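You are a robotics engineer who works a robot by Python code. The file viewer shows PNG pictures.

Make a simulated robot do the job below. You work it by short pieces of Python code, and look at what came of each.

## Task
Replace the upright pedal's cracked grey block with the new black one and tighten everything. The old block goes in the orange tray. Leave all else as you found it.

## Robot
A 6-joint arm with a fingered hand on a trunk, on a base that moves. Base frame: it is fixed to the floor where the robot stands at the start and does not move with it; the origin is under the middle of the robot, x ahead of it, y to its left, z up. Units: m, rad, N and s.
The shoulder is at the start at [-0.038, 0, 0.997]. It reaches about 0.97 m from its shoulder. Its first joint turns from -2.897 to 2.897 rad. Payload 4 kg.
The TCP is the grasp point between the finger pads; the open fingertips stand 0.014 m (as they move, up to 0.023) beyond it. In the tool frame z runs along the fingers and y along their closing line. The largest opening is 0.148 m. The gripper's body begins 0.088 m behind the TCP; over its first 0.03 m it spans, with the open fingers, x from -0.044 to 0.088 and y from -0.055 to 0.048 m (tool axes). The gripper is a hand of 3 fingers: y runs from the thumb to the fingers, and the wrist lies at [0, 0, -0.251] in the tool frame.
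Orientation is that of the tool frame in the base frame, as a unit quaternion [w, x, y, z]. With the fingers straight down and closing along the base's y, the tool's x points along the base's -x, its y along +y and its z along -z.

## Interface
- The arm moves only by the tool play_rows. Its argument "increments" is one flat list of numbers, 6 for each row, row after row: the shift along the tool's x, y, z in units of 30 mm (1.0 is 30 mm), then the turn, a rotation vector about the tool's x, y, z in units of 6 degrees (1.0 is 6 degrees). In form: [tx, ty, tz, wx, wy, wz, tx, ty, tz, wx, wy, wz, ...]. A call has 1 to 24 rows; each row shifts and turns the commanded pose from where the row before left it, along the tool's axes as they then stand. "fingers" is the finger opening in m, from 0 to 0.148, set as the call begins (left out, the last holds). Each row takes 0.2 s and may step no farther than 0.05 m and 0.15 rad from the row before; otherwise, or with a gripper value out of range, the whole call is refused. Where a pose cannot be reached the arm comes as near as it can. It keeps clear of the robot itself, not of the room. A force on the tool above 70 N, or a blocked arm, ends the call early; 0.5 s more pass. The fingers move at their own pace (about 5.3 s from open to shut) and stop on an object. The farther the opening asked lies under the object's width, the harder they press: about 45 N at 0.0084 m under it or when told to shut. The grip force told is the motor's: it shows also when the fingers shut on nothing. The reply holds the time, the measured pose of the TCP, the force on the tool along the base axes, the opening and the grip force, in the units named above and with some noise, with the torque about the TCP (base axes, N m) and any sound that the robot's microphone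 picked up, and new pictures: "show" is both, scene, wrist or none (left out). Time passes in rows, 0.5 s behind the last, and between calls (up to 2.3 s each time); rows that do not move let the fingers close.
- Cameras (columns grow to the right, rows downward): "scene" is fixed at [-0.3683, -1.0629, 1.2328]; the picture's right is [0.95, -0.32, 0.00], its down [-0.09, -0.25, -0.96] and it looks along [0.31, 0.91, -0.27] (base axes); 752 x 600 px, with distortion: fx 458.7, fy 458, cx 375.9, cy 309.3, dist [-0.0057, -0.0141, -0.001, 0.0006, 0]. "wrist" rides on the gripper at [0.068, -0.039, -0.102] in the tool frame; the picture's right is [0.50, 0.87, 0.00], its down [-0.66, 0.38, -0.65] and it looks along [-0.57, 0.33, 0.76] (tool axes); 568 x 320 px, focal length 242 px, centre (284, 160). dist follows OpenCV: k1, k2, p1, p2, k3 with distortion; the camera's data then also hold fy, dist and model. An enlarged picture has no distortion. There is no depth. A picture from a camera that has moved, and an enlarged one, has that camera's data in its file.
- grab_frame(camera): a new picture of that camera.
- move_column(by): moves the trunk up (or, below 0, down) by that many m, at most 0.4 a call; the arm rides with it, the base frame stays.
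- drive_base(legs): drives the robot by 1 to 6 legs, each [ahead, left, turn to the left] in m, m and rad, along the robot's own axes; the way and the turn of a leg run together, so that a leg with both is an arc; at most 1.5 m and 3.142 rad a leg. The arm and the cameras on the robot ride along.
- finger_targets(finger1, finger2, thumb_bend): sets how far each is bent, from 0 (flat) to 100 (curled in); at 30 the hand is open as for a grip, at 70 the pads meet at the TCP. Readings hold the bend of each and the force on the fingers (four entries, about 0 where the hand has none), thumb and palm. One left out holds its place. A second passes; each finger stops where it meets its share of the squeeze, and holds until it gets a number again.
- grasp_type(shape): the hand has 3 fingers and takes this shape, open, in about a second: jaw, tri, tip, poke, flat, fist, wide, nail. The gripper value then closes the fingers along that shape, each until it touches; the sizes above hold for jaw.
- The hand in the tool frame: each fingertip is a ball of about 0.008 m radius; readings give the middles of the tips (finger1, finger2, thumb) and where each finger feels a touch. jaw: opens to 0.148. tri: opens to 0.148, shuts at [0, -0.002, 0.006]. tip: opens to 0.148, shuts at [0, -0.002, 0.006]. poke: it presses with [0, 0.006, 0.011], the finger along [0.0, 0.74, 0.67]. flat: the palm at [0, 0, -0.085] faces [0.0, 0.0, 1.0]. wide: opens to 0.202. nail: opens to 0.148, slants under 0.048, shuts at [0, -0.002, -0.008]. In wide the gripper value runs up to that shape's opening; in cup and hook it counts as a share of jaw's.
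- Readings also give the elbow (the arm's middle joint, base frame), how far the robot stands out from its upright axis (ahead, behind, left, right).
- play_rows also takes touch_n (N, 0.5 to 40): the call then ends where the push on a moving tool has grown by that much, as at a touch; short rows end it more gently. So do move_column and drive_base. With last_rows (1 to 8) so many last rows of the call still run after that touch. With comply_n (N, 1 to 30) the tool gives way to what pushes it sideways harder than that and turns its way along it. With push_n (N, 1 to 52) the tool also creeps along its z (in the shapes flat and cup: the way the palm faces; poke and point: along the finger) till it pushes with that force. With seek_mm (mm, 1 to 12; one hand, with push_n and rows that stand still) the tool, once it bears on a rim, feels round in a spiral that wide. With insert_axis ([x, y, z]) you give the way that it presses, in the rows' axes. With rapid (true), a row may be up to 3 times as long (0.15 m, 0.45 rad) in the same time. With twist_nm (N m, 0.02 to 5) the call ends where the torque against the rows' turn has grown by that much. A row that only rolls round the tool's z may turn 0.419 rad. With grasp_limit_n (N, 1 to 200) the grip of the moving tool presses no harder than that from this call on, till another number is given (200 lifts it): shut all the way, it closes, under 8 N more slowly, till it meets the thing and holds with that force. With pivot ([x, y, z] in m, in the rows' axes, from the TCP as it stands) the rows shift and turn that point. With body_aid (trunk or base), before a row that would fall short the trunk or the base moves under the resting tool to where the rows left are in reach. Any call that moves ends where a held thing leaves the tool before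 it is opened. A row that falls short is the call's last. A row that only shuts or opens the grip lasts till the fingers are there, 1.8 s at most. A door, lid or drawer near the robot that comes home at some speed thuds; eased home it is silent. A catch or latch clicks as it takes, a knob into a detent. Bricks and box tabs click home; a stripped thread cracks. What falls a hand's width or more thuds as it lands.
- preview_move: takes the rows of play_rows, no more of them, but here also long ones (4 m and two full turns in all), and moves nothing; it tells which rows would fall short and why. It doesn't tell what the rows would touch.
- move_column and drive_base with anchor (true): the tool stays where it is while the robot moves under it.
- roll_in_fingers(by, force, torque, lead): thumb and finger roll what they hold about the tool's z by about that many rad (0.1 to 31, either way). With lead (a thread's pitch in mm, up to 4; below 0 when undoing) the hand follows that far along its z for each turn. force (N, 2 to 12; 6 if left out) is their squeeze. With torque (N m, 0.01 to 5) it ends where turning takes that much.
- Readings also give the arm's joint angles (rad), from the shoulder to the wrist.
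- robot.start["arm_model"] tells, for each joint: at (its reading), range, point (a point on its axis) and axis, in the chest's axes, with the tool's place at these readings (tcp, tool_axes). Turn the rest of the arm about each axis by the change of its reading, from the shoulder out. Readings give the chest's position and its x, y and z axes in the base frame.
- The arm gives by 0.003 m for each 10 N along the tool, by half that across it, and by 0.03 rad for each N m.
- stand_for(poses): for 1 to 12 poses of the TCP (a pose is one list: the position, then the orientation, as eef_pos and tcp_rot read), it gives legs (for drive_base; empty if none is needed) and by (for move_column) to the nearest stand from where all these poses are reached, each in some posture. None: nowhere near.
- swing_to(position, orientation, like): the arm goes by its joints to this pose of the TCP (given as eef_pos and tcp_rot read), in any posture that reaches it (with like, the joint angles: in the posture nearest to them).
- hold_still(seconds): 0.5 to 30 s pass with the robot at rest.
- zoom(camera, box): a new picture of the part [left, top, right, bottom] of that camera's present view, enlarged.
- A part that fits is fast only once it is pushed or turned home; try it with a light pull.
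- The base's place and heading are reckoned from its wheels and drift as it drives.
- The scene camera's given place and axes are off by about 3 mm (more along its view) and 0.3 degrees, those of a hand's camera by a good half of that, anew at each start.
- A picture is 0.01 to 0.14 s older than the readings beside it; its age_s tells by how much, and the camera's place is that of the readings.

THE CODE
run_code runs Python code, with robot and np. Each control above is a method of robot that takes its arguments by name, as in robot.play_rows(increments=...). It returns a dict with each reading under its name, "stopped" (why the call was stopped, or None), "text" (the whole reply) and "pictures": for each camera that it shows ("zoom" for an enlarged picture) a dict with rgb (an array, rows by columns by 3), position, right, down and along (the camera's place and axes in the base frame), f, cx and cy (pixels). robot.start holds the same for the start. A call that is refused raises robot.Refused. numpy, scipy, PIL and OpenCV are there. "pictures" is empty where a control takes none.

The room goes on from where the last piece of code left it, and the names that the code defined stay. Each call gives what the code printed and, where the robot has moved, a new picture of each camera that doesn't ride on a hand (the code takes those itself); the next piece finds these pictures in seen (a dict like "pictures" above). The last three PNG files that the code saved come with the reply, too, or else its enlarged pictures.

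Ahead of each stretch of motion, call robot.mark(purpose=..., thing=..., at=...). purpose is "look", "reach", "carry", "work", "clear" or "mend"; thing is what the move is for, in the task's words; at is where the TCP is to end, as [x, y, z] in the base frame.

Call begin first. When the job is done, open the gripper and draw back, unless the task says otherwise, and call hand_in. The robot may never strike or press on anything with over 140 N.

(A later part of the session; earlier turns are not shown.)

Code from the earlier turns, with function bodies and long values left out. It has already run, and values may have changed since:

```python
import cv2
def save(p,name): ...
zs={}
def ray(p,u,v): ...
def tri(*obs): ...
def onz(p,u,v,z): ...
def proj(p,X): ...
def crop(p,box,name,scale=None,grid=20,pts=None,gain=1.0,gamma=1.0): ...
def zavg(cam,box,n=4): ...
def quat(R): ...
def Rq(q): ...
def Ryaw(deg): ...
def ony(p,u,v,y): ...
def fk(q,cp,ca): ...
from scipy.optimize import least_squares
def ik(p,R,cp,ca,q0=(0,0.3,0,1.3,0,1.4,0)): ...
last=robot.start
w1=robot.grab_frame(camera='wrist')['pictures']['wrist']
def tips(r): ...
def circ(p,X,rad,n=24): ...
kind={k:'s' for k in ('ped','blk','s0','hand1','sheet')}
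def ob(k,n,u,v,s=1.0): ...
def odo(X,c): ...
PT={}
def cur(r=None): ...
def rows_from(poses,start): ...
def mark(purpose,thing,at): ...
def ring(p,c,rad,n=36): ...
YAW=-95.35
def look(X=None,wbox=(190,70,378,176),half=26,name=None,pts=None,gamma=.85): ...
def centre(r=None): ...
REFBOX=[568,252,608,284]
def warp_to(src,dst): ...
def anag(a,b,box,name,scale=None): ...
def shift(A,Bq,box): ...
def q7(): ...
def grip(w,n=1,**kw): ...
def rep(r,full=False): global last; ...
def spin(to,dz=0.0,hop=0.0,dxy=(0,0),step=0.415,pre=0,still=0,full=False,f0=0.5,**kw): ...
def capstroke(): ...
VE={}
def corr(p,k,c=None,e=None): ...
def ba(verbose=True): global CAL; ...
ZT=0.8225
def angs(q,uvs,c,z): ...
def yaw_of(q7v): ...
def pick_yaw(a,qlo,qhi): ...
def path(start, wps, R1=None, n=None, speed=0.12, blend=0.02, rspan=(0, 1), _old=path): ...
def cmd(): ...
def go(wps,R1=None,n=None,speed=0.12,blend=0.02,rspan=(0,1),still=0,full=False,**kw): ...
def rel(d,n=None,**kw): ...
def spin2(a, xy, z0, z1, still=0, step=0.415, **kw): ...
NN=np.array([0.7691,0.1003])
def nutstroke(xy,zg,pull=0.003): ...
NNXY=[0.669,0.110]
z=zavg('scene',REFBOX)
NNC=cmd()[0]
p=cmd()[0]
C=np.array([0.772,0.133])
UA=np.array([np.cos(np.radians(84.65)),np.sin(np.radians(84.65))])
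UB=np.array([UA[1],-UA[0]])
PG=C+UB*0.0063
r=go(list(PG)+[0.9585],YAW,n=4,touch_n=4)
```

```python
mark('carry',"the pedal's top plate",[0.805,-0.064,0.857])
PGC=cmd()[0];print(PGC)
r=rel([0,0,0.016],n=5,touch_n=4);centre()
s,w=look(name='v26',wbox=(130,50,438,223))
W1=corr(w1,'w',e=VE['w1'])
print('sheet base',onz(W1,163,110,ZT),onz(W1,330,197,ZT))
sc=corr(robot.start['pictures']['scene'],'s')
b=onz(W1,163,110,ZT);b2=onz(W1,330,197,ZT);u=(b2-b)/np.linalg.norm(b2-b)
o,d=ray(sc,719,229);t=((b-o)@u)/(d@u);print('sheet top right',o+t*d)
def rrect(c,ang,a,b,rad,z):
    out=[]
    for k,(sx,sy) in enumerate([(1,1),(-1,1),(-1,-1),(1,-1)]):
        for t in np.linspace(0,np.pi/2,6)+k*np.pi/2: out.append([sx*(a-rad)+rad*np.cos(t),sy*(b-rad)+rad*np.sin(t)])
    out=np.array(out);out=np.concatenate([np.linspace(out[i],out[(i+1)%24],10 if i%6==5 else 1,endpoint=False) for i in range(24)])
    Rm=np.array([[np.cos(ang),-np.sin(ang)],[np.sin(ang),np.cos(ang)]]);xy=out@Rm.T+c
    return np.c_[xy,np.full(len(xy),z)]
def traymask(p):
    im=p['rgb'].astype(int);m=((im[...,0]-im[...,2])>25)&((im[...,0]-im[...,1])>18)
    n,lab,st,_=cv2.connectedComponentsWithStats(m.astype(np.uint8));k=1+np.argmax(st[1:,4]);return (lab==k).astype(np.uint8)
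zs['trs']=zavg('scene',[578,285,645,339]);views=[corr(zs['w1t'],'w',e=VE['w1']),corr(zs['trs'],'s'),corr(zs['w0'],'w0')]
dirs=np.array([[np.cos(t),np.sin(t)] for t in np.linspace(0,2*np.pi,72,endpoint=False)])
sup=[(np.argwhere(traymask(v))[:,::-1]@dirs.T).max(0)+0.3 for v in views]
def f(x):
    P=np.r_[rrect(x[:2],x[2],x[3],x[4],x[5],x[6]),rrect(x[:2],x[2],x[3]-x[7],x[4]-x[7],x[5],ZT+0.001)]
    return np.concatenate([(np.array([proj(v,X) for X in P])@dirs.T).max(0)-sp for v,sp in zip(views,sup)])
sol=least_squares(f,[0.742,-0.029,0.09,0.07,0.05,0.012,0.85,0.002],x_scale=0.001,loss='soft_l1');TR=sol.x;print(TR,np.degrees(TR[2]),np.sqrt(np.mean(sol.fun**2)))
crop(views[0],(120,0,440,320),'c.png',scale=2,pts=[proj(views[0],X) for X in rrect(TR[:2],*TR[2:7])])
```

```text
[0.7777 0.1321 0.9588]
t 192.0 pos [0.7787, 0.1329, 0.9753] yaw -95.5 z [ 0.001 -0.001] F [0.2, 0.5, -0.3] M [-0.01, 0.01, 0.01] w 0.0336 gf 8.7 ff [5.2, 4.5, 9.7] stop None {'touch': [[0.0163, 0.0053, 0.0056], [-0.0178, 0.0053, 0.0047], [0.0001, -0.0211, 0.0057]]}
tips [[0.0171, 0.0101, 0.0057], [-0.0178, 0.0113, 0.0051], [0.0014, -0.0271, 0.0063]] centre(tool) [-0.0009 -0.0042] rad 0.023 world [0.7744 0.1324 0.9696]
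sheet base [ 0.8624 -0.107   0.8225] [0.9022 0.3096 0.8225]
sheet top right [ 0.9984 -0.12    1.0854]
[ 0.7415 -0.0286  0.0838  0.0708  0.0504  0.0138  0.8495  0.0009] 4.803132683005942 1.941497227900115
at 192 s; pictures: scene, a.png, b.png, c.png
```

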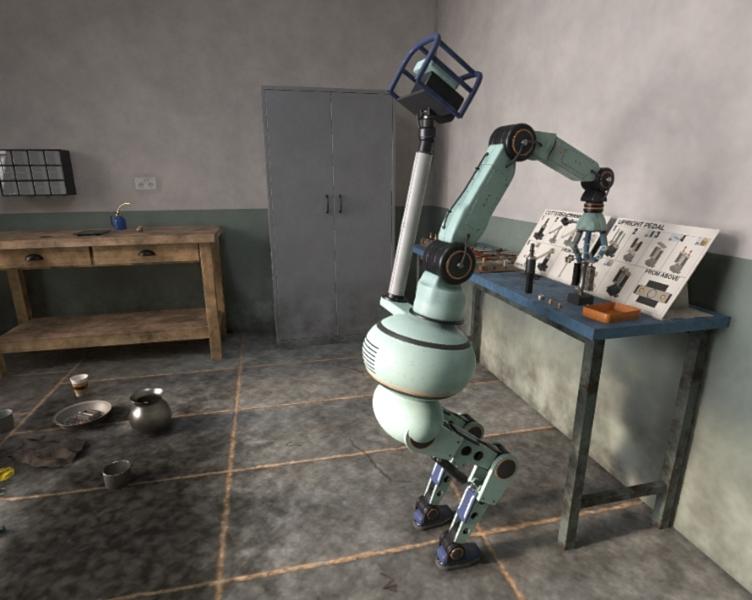

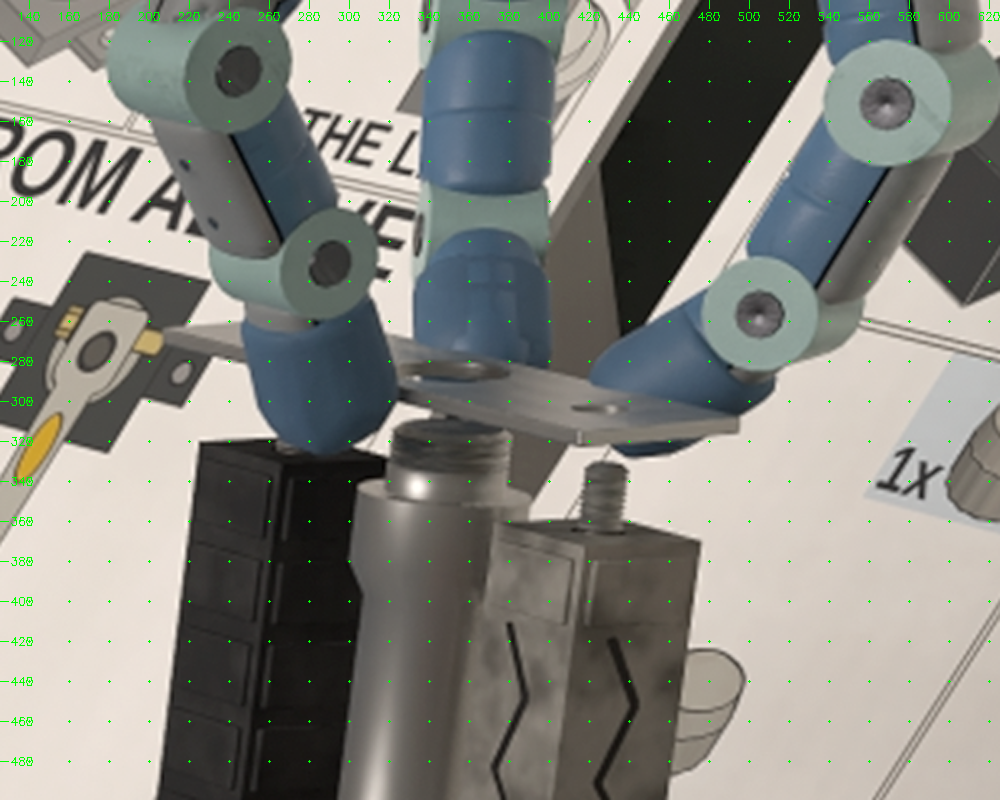

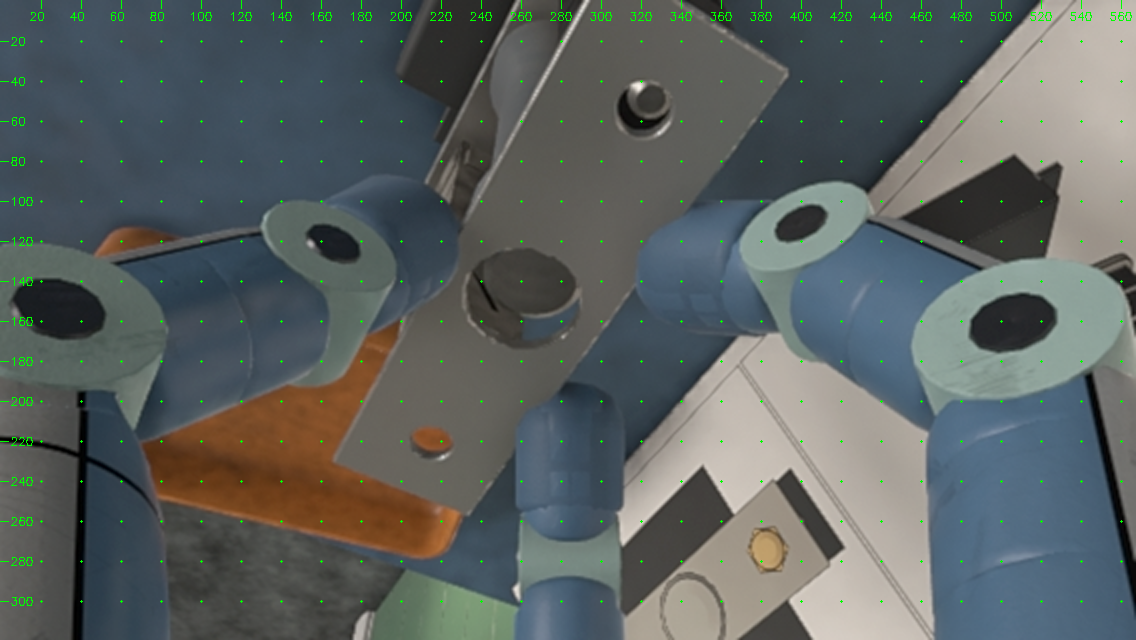

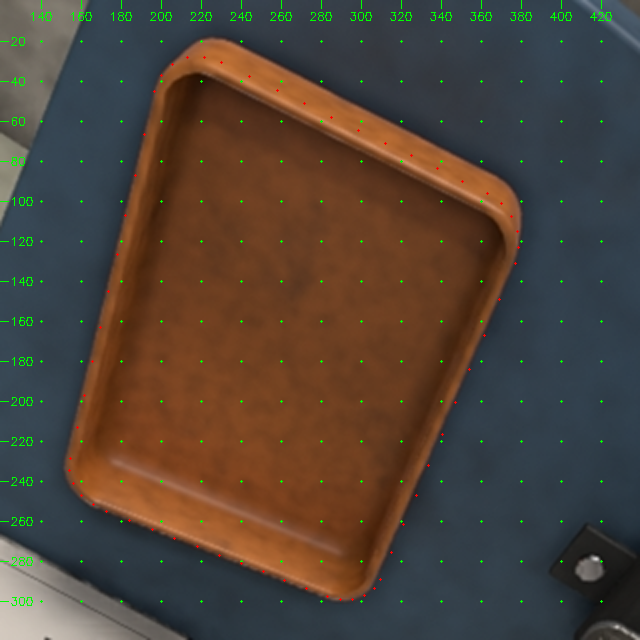

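```python
PT_XY=np.array([0.8074,-0.0662]);PYAW=-130.2
p=cmd()[0];wps=[[p[0],p[1],1.0],[PT_XY[0]-0.003,PT_XY[1]+0.02,1.0],list(PT_XY)+[0.94],list(PT_XY)+[0.872]]
st=cmd();pv=robot.preview_move(increments=rows_from(path(st,wps,PYAW,n=16),st));print(pv['text'])
if 'every row is in reach' in pv['text']:
    r=go(wps,PYAW,n=16,blend=0.03)
s,w=look(name='v27',wbox=(130,30,438,203),pts=lambda q:[proj(q,X) for X in rrect(TR[:2],*TR[2:7])])
```

```text
every row is in reach
fingertips at the last pose, as now bent (base frame): [[0.826, -0.059, 0.867], [0.804, -0.086, 0.867], [0.787, -0.048, 0.866]]
t 195.5 pos [0.8083, -0.0651, 0.8709] yaw -129.9 z [ 0.001 -0.002] F [0.5, 0.3, 0.0] M [-0.02, -0.01, 0.03] w 0.0336 gf 8.2 ff [5.0, 4.5, 9.7] stop None {'touch': [[0.0175, 0.0041, 0.0049], [-0.0193, 0.0049, 0.0051], [0.0005, -0.0208, 0.0055]]}
at 195 s; pictures: scene, a.png, b.png
```

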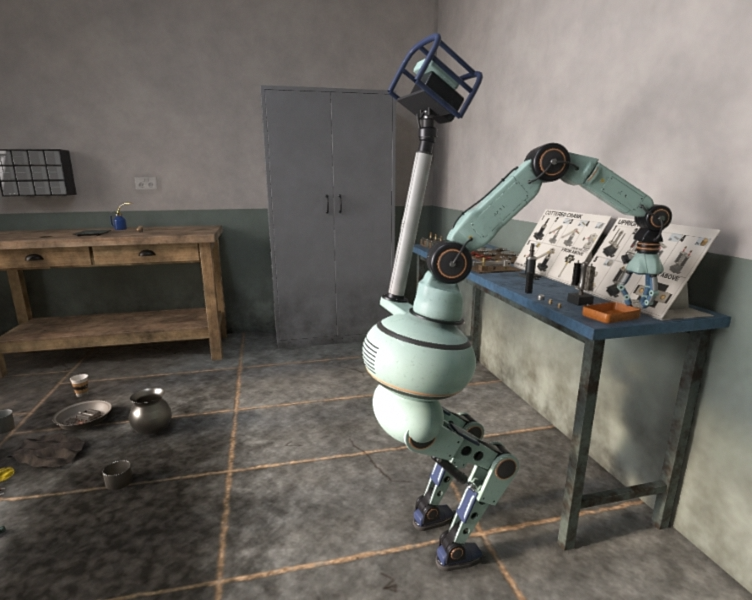

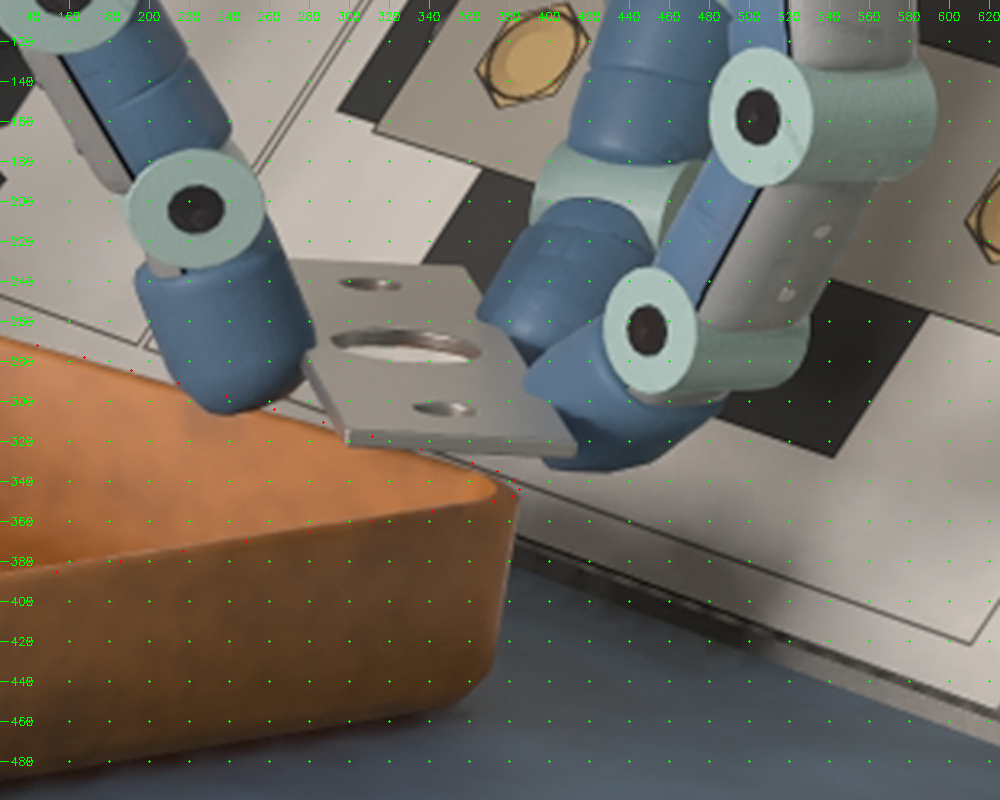

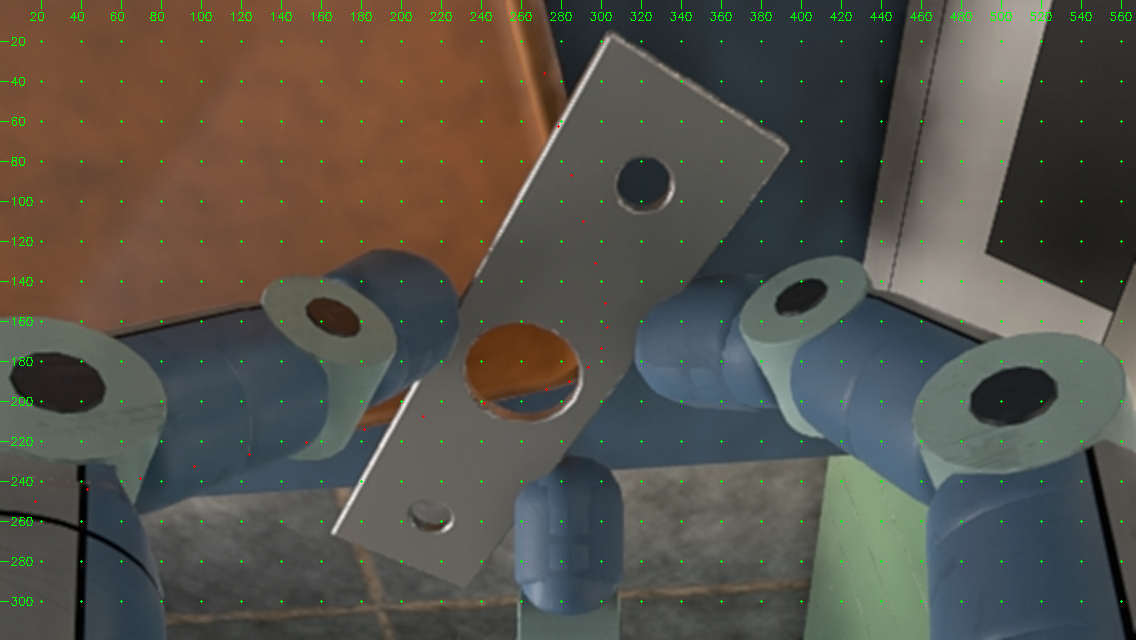

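```python
r=go(list(PT_XY+[-0.0005,0])+[0.8535],PYAW,n=8,touch_n=2.5);centre()
s,w=look(name='v28',wbox=(130,30,438,203),pts=lambda q:[proj(q,X) for X in rrect(TR[:2],*TR[2:7])])
```

```text
t 197.6 pos [0.8073, -0.0657, 0.8563] yaw -129.9 z [ 0.001 -0.002] F [-0.7, -1.7, 0.6] M [-0.01, 0.01, 0.02] w 0.0339 gf 8.2 ff [5.3, 4.8, 9.9] stop stopped in row 8: the force on the tool changed by as much as was asked; the commanded pose now lies on the row's line, as far along as the tool got {'touch': [[0.0164, 0.0046, 0.0051], [-0.0179, 0.0049, 0.0042], [-0.0002, -0.0212, 0.0067]], 'stopped in row 8': "the force on the tool changed by as much as was asked; the commanded pose now lies on the row's line, as far along as the tool got"}
tips [[0.0171, 0.0101, 0.0057], [-0.0178, 0.0113, 0.0051], [0.0004, -0.0261, 0.0068]] centre(tool) [-0.0008 -0.0036] rad 0.0226 world [ 0.804  -0.0641  0.8504]
at 198 s; pictures: scene, a.png, b.png
```

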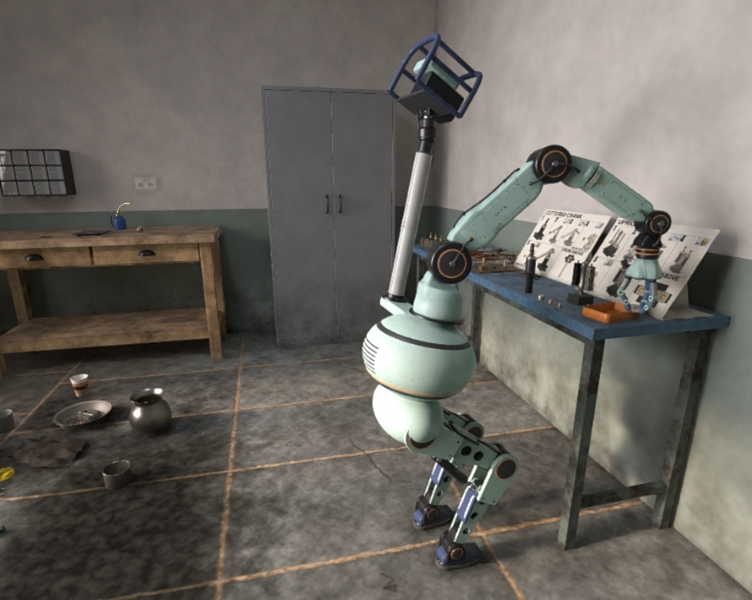

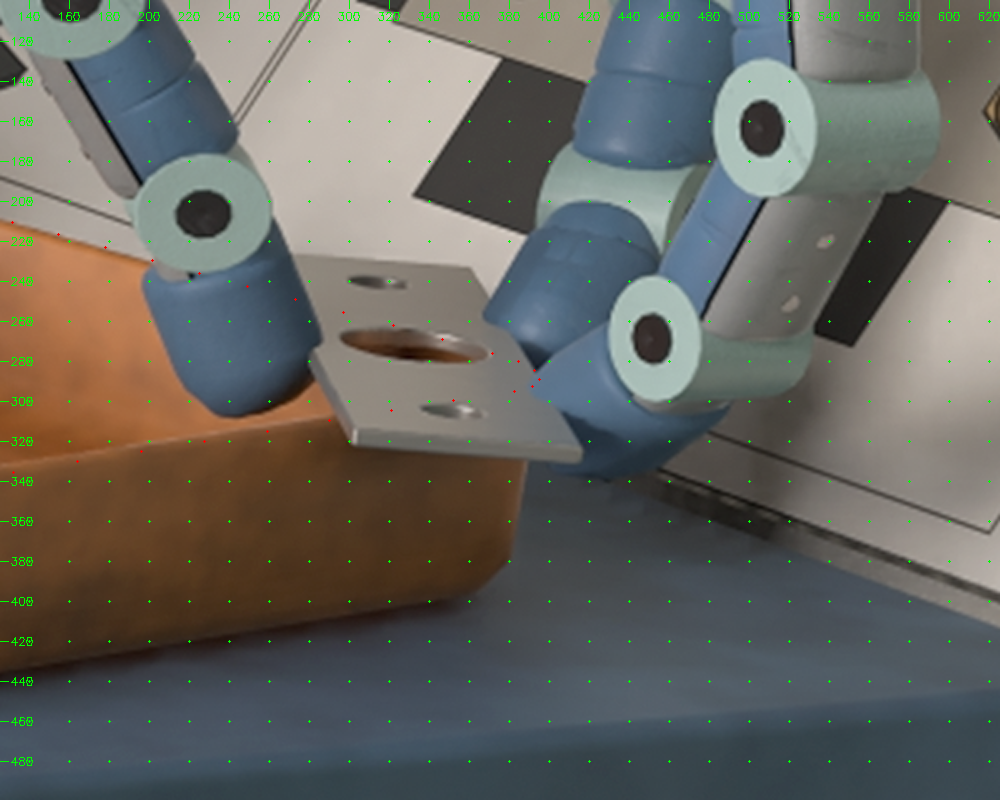

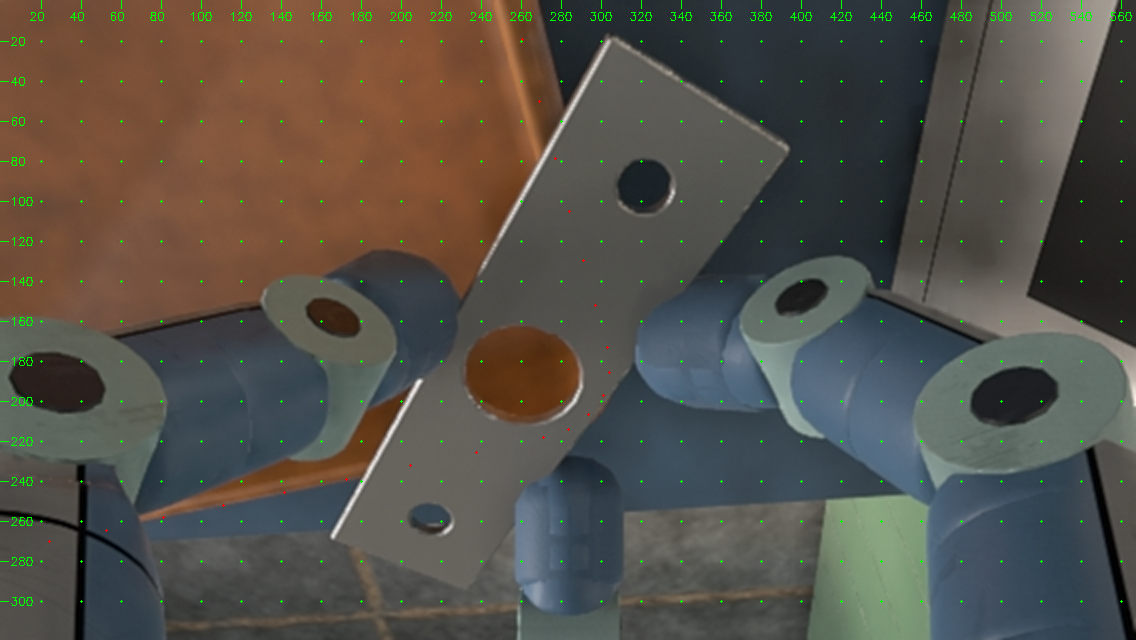

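```python
PTC=cmd()[0];print(PTC)
mark('clear',"the pedal's top plate",list(PT_XY)+[0.89])
grip(0.054)
p=cmd()[0]
r=go([p[0],p[1],0.885],PYAW,n=3)
s,w=look(name='v29',wbox=(130,10,438,183));crop(w,(0,0,568,320),'c.png',scale=2)
RN=np.array([0.7690,0.1002]);BG=RN+0.002*UA;BYAW=-125.35
mark('reach',"the cracked grey block",list(BG)+[0.938])
r=go([[p[0]-0.003,p[1]+0.01,1.005],list(BG)+[1.005],list(BG)+[0.982]],BYAW,n=14,blend=0.035,fingers=0.036)
s,w=look(name='v30',wbox=(170,20,398,148),pts=lambda q:ring(q,list(RN)+[0.961],0.003,12))
```

```text
[ 0.8071 -0.0662  0.8565]
t 198.7 pos [0.8073, -0.0657, 0.8559] yaw -129.9 z [ 0.001 -0.002] F [-0.1, 0.4, 0.4] M [0.02, 0.03, 0.02] w 0.0541 gf 0.2 ff [0.0, 0.1, 0.0] stop None {'mean force': [0.24, 0.11, 0.57]}
t 199.7 pos [0.8083, -0.0668, 0.8855] yaw -129.9 z [ 0.001 -0.002] F [0.5, -0.5, 0.4] M [0.02, 0.01, -0.01] w 0.0536 gf 0.0 ff [0.0, 0.0, 0.0] stop None {}
t 202.8 pos [0.7688, 0.1021, 0.9829] yaw -125.4 z [ 0.001 -0.002] F [0.8, 0.2, 0.3] M [-0.01, 0.0, 0.0] w 0.036 gf 0.0 ff [0.1, 0.0, 0.1] stop None {}
at 203 s; pictures: scene, c.png, a.png, b.png
```

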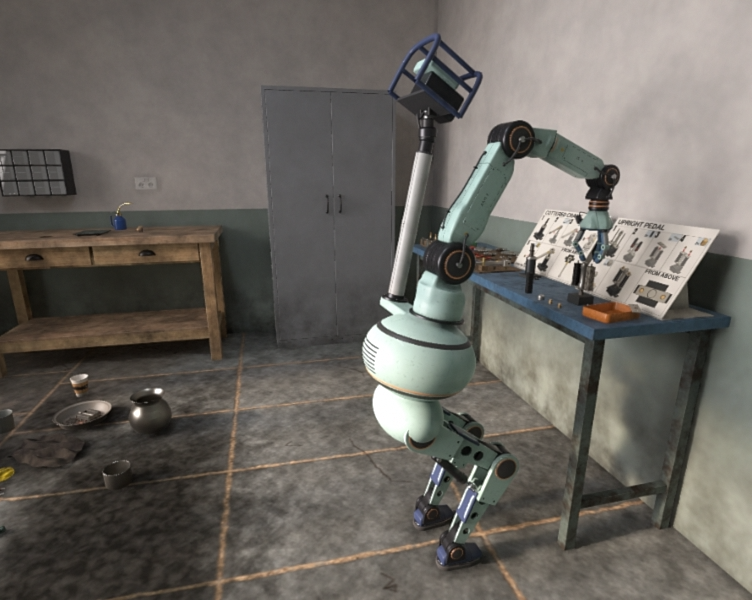

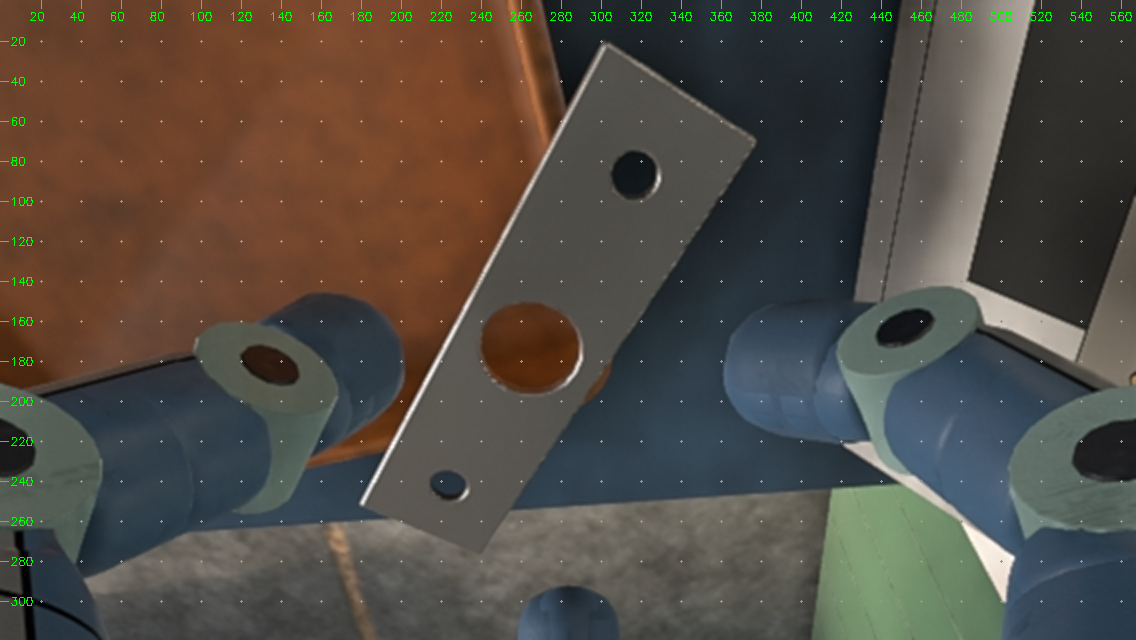

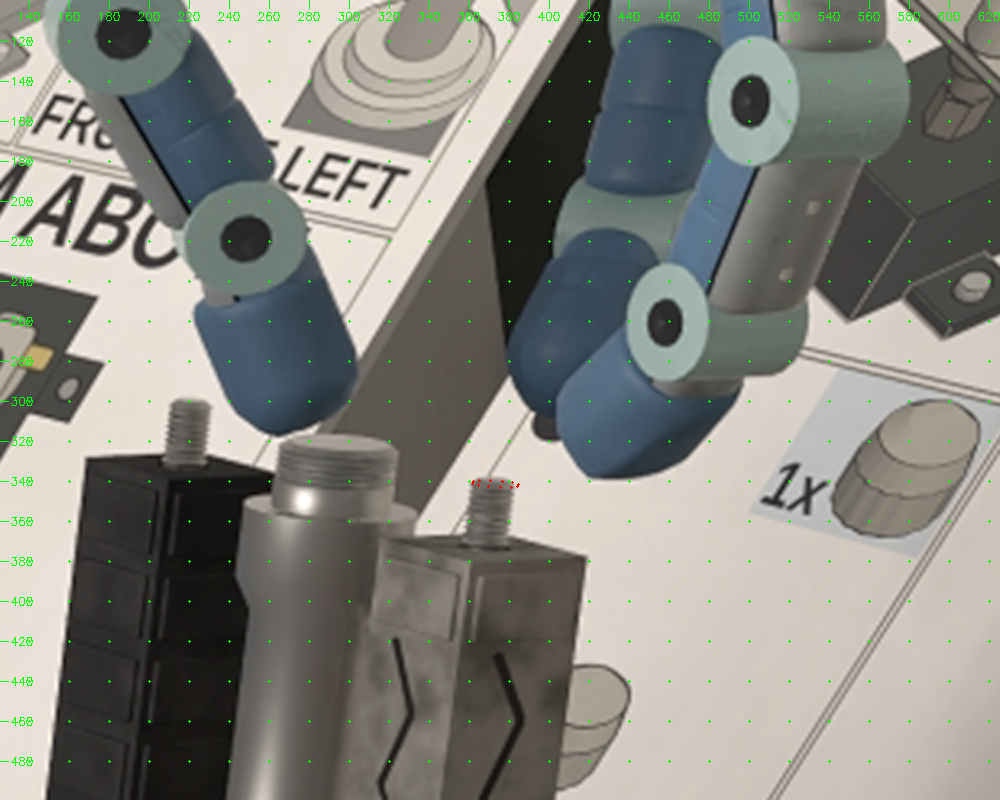

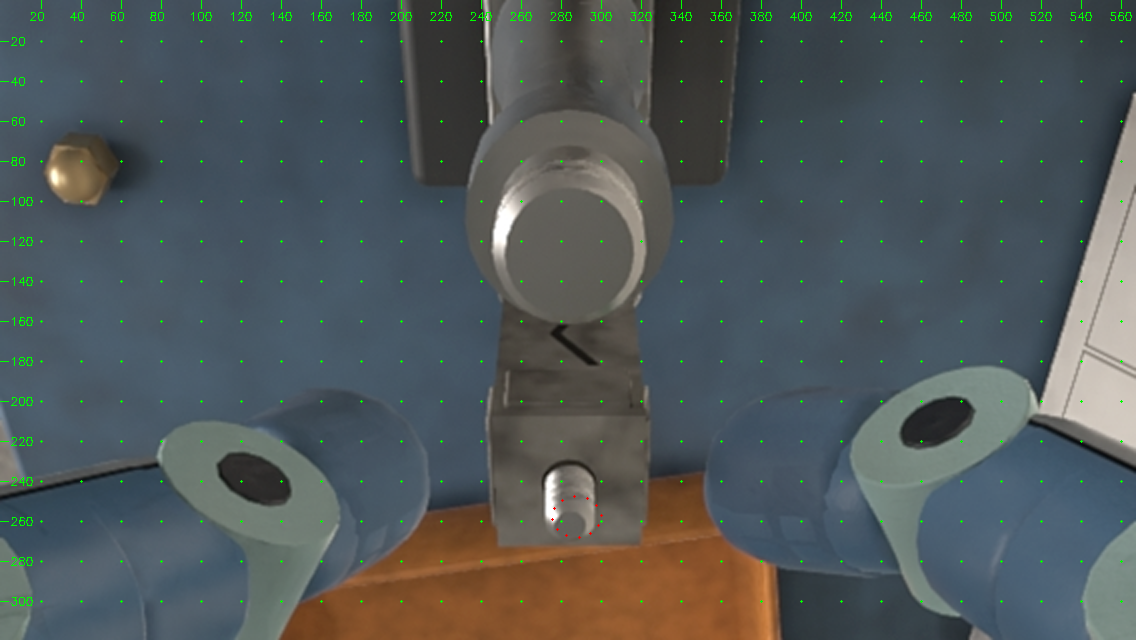

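```python
r=go(list(BG)+[0.934],BYAW,n=5)
if r['stopped'] is None and np.linalg.norm(r['contact_force'])<3:
    grip(0.012,grasp_limit_n=10);centre()
s,w=look(name='v31',wbox=(170,70,398,198),pts=lambda q:ring(q,list(RN)+[0.961],0.003,12))
```

```text
t 204.2 pos [0.7688, 0.1028, 0.9333] yaw -125.4 z [ 0.001 -0.002] F [0.4, -0.5, -0.1] M [0.03, 0.01, -0.03] w 0.036 gf 0.1 ff [0.0, 0.0, 0.1] stop None {}
t 205.2 pos [0.7687, 0.1024, 0.9332] yaw -125.4 z [ 0.001 -0.002] F [0.6, -1.2, -0.6] M [-0.02, 0.0, 0.04] w 0.0222 gf 10.1 ff [8.2, 8.2, 7.5] stop None {'mean force': [0.06, 0.02, 0.21], 'touch': [[0.0133, 0.0064, 0.0056], [-0.0105, 0.0051, 0.0052], [0.0033, -0.0118, 0.0057]]}
tips [[0.0162, 0.0104, 0.0048], [-0.0146, 0.0075, 0.0053], [-0.0003, -0.0163, 0.0049]] centre(tool) [0.0015 0.001 ] rad 0.0174 world [0.7704 0.1031 0.9282]
at 205 s; pictures: scene, a.png, b.png
```

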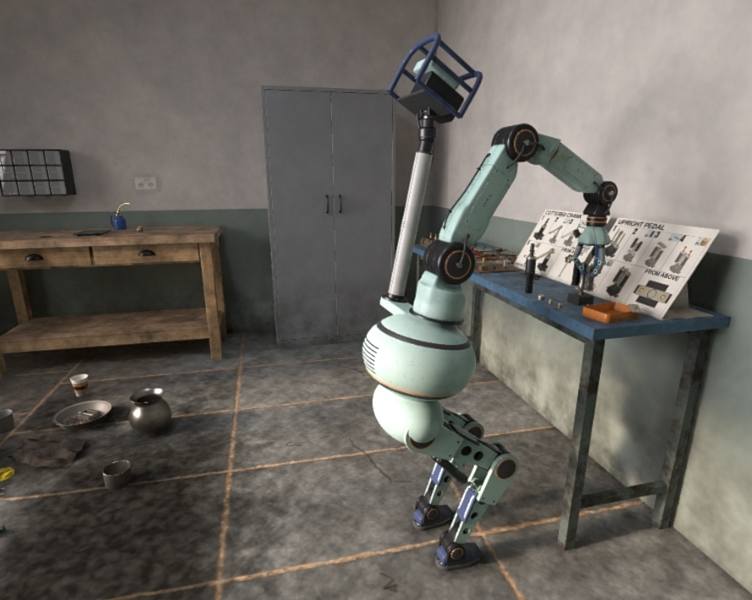

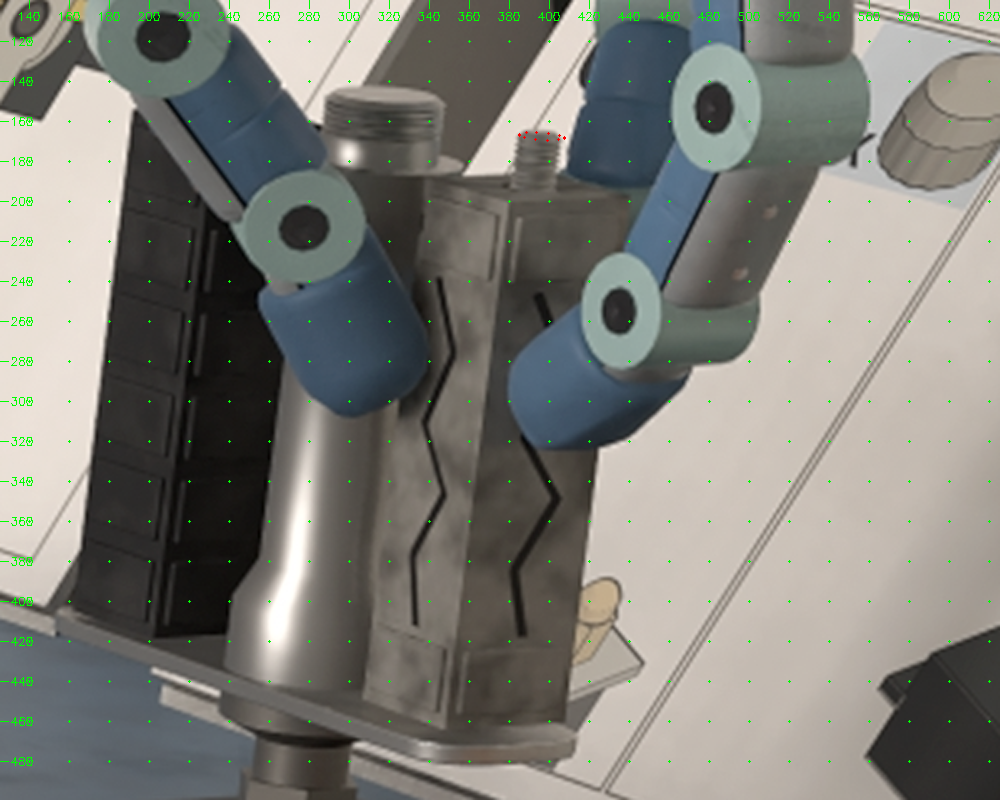

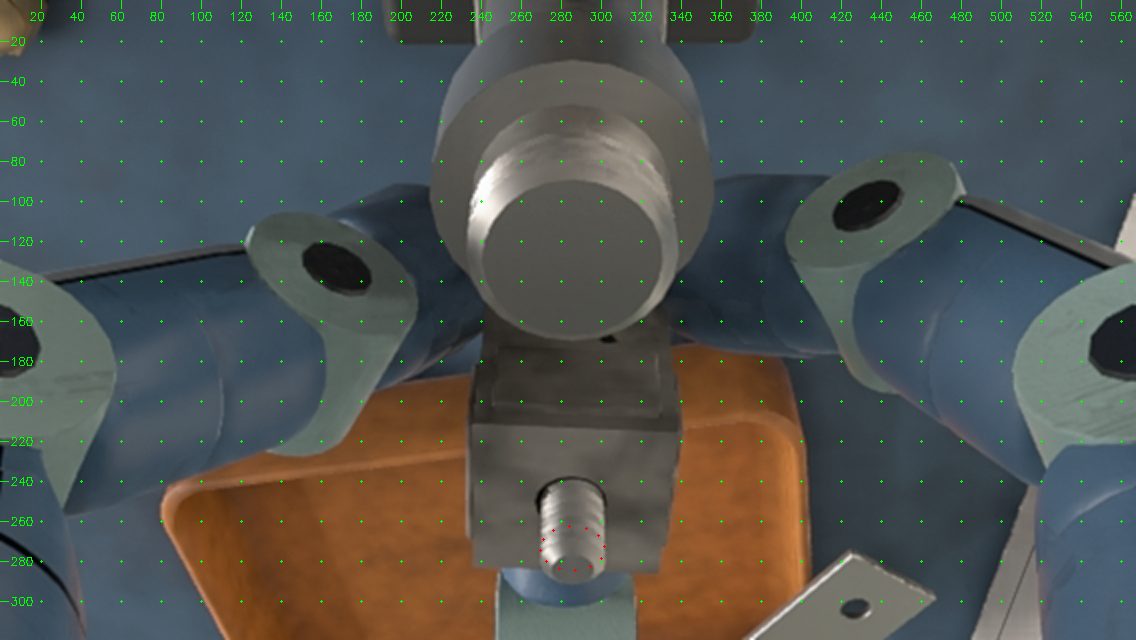

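```python
OLD=np.array([0.712,-0.026])
mark('carry',"the cracked grey block",list(OLD)+[0.882])
r=go(list(BG)+[1.030],BYAW,n=11);centre()
s,w=look(X=list(RN)+[0.985],name='v32',wbox=(170,20,398,148),pts=lambda q:ring(q,list(RN)+[0.961],0.003,12))
```

```text
t 207.7 pos [0.7697, 0.1022, 1.0286] yaw -125.4 z [ 0.001 -0.002] F [1.3, -0.6, 0.5] M [-0.02, -0.04, 0.0] w 0.0221 gf 9.8 ff [8.8, 7.8, 8.0] stop None {'touch': [[0.0128, 0.0049, 0.0055], [-0.009, 0.0063, 0.0054], [0.0034, -0.0127, 0.0048]]}
tips [[0.0173, 0.0093, 0.0051], [-0.0137, 0.0077, 0.0043], [-0.0003, -0.0163, 0.0049]] centre(tool) [0.0022 0.0008] rad 0.0173 world [0.7717 0.1035 1.0238]
at 208 s; pictures: scene, a.png, b.png
```

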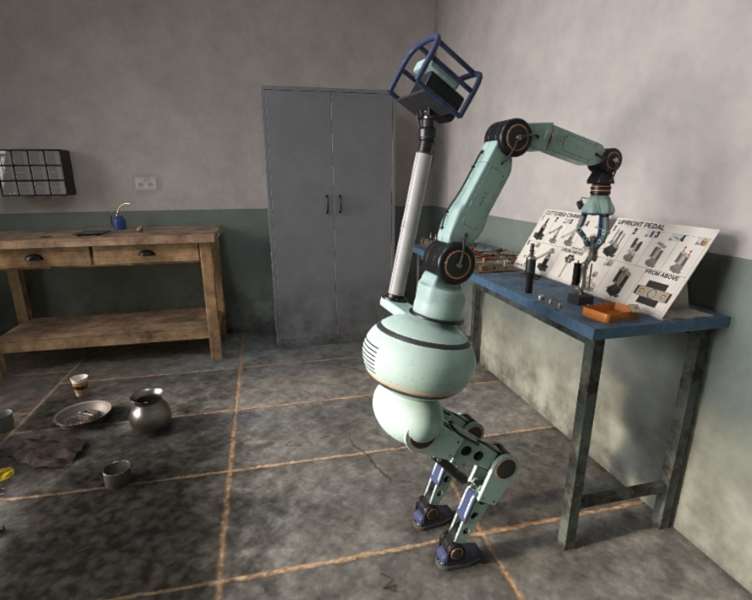

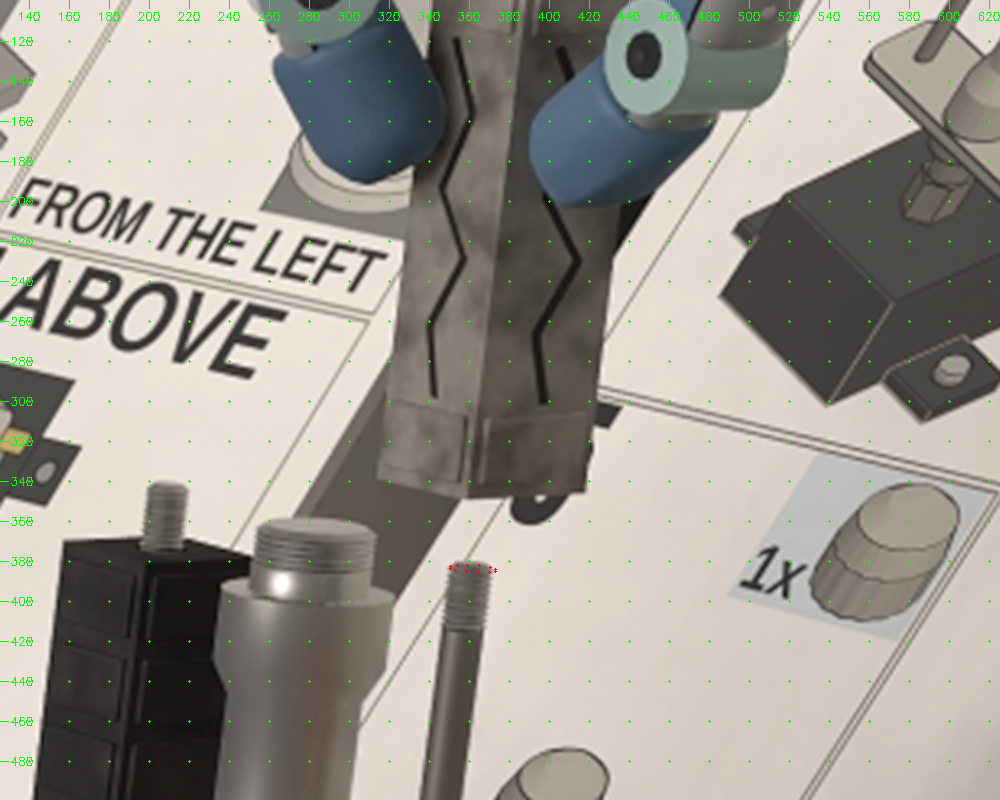

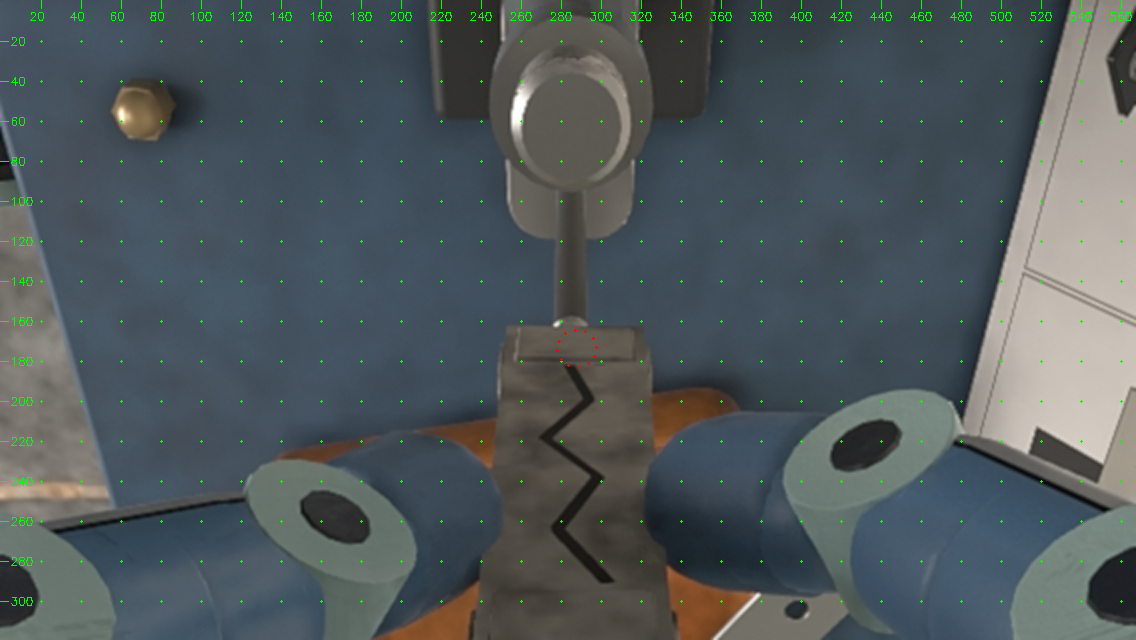

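```python
r=go([[OLD[0]+0.006,OLD[1]+0.014,1.03],list(OLD)+[0.96],list(OLD)+[0.891]],BYAW,n=12,blend=0.04)
if r['stopped'] is None:
    r=go(list(OLD)+[0.877],BYAW,n=7,touch_n=2.5)
s,w=look(X=list(OLD)+[0.862],name='v33',wbox=(130,20,438,193))
```

```text
t 210.6 pos [0.712, -0.0258, 0.8915] yaw -125.4 z [0. 0.] F [-0.4, 0.4, 0.4] M [0.01, -0.01, 0.01] w 0.0215 gf 9.6 ff [8.0, 7.9, 7.6] stop None {'touch': [[0.0136, 0.0046, 0.0051], [-0.0091, 0.0054, 0.0057], [0.0035, -0.0119, 0.0051]]}
t 212.5 pos [0.7126, -0.0259, 0.8792] yaw -125.4 z [ 0.001 -0.002] F [-0.4, -0.8, 0.8] M [-0.04, -0.02, -0.03] w 0.022 gf 10.2 ff [8.5, 7.2, 8.4] stop stopped in row 7: the force on the tool changed by as much as was asked; the commanded pose now lies on the row's line, as far along as the tool got {'touch': [[0.0138, 0.0048, 0.0057], [-0.0093, 0.0062, 0.0044], [0.0033, -0.0121, 0.0053]], 'stopped in row 7': "the force on the tool changed by as much as was asked; the commanded pose now lies on the row's line, as far along as the tool got"}
at 213 s; pictures: scene, a.png, b.png
```

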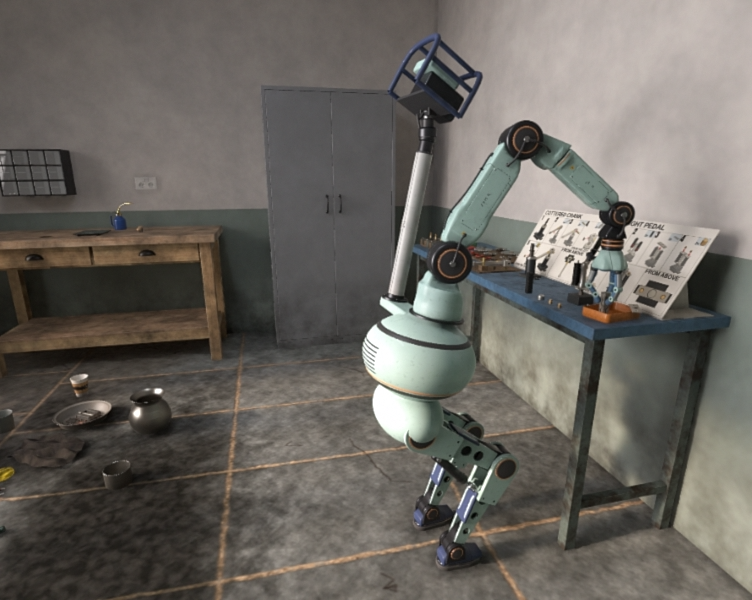

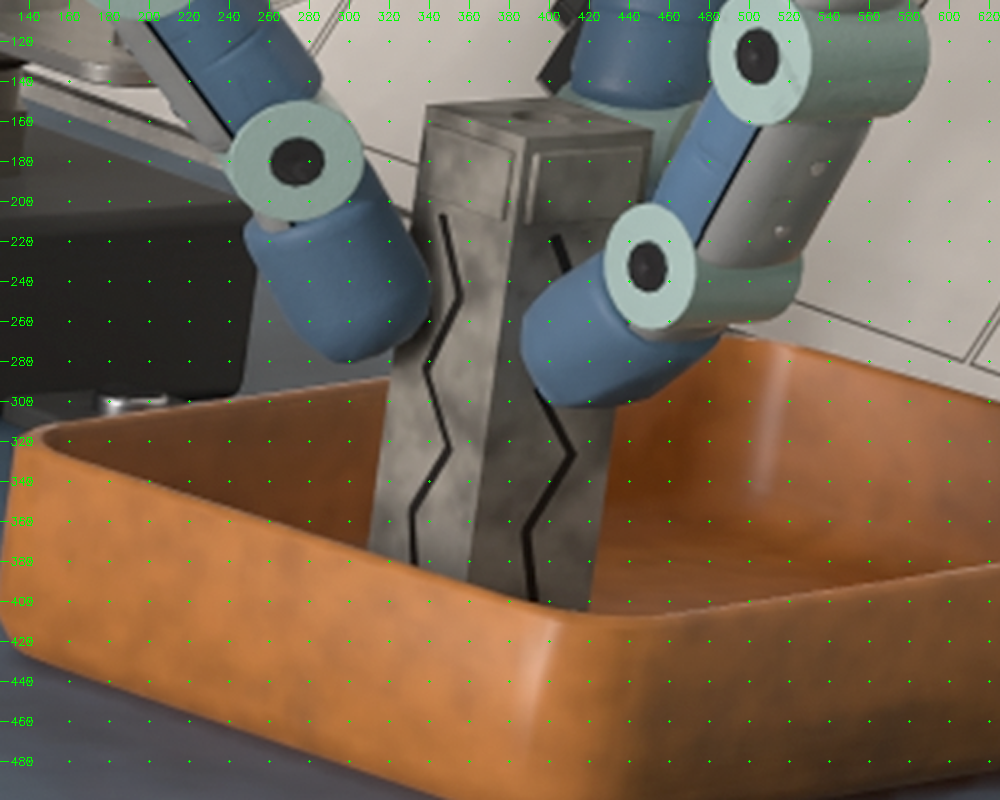

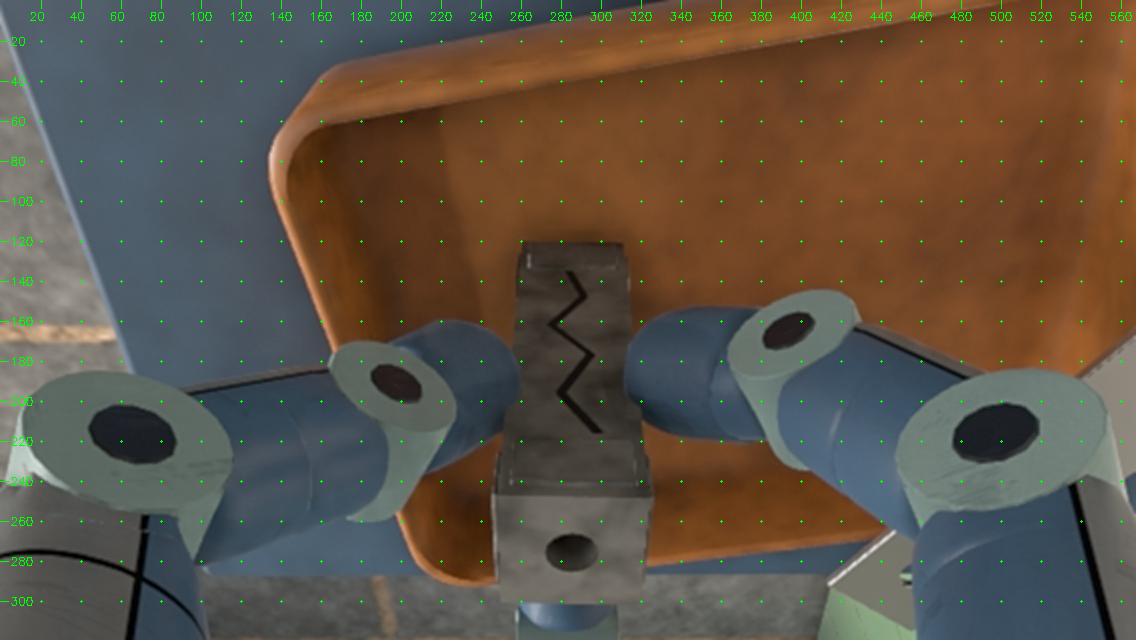

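```python
mark('clear',"the cracked grey block",list(OLD)+[0.96])
grip(0.038)
NB=PT['bh'][:2].copy();NYAW=-129.8;UN=np.array([np.cos(np.radians(80.2)),np.sin(np.radians(80.2))]);NG=NB+0.002*UN
mark('reach',"the new black block",list(NG)+[0.870])
p=cmd()[0]
r=go([[p[0],p[1],0.995],list(NG)+[0.995],list(NG)+[0.925]],NYAW,n=18,blend=0.05)
s,w=look(X=list(NB)+[0.89],name='v34',wbox=(170,30,398,158),pts=lambda q:ring(q,PT['bh'],0.0035,12))
z=zavg('scene',[560,250,660,330]);crop(z,(0,0,752,599),'c.png',scale=1,grid=0)
```

```text
t 213.5 pos [0.7125, -0.0258, 0.8791] yaw -125.4 z [ 0.001 -0.002] F [0.6, -1.3, -0.4] M [-0.03, 0.01, 0.01] w 0.0399 gf 0.0 ff [0.1, 0.1, 0.1] stop None {'mean force': [0.11, -0.12, 0.5]}
t 217.5 pos [0.6928, 0.3096, 0.9244] yaw -129.6 z [-0.001  0.002] F [-0.3, 0.4, -0.3] M [0.02, 0.02, 0.0] w 0.0403 gf 0.1 ff [0.0, 0.1, 0.0] stop None {}
at 218 s; pictures: scene, a.png, b.png, c.png
```

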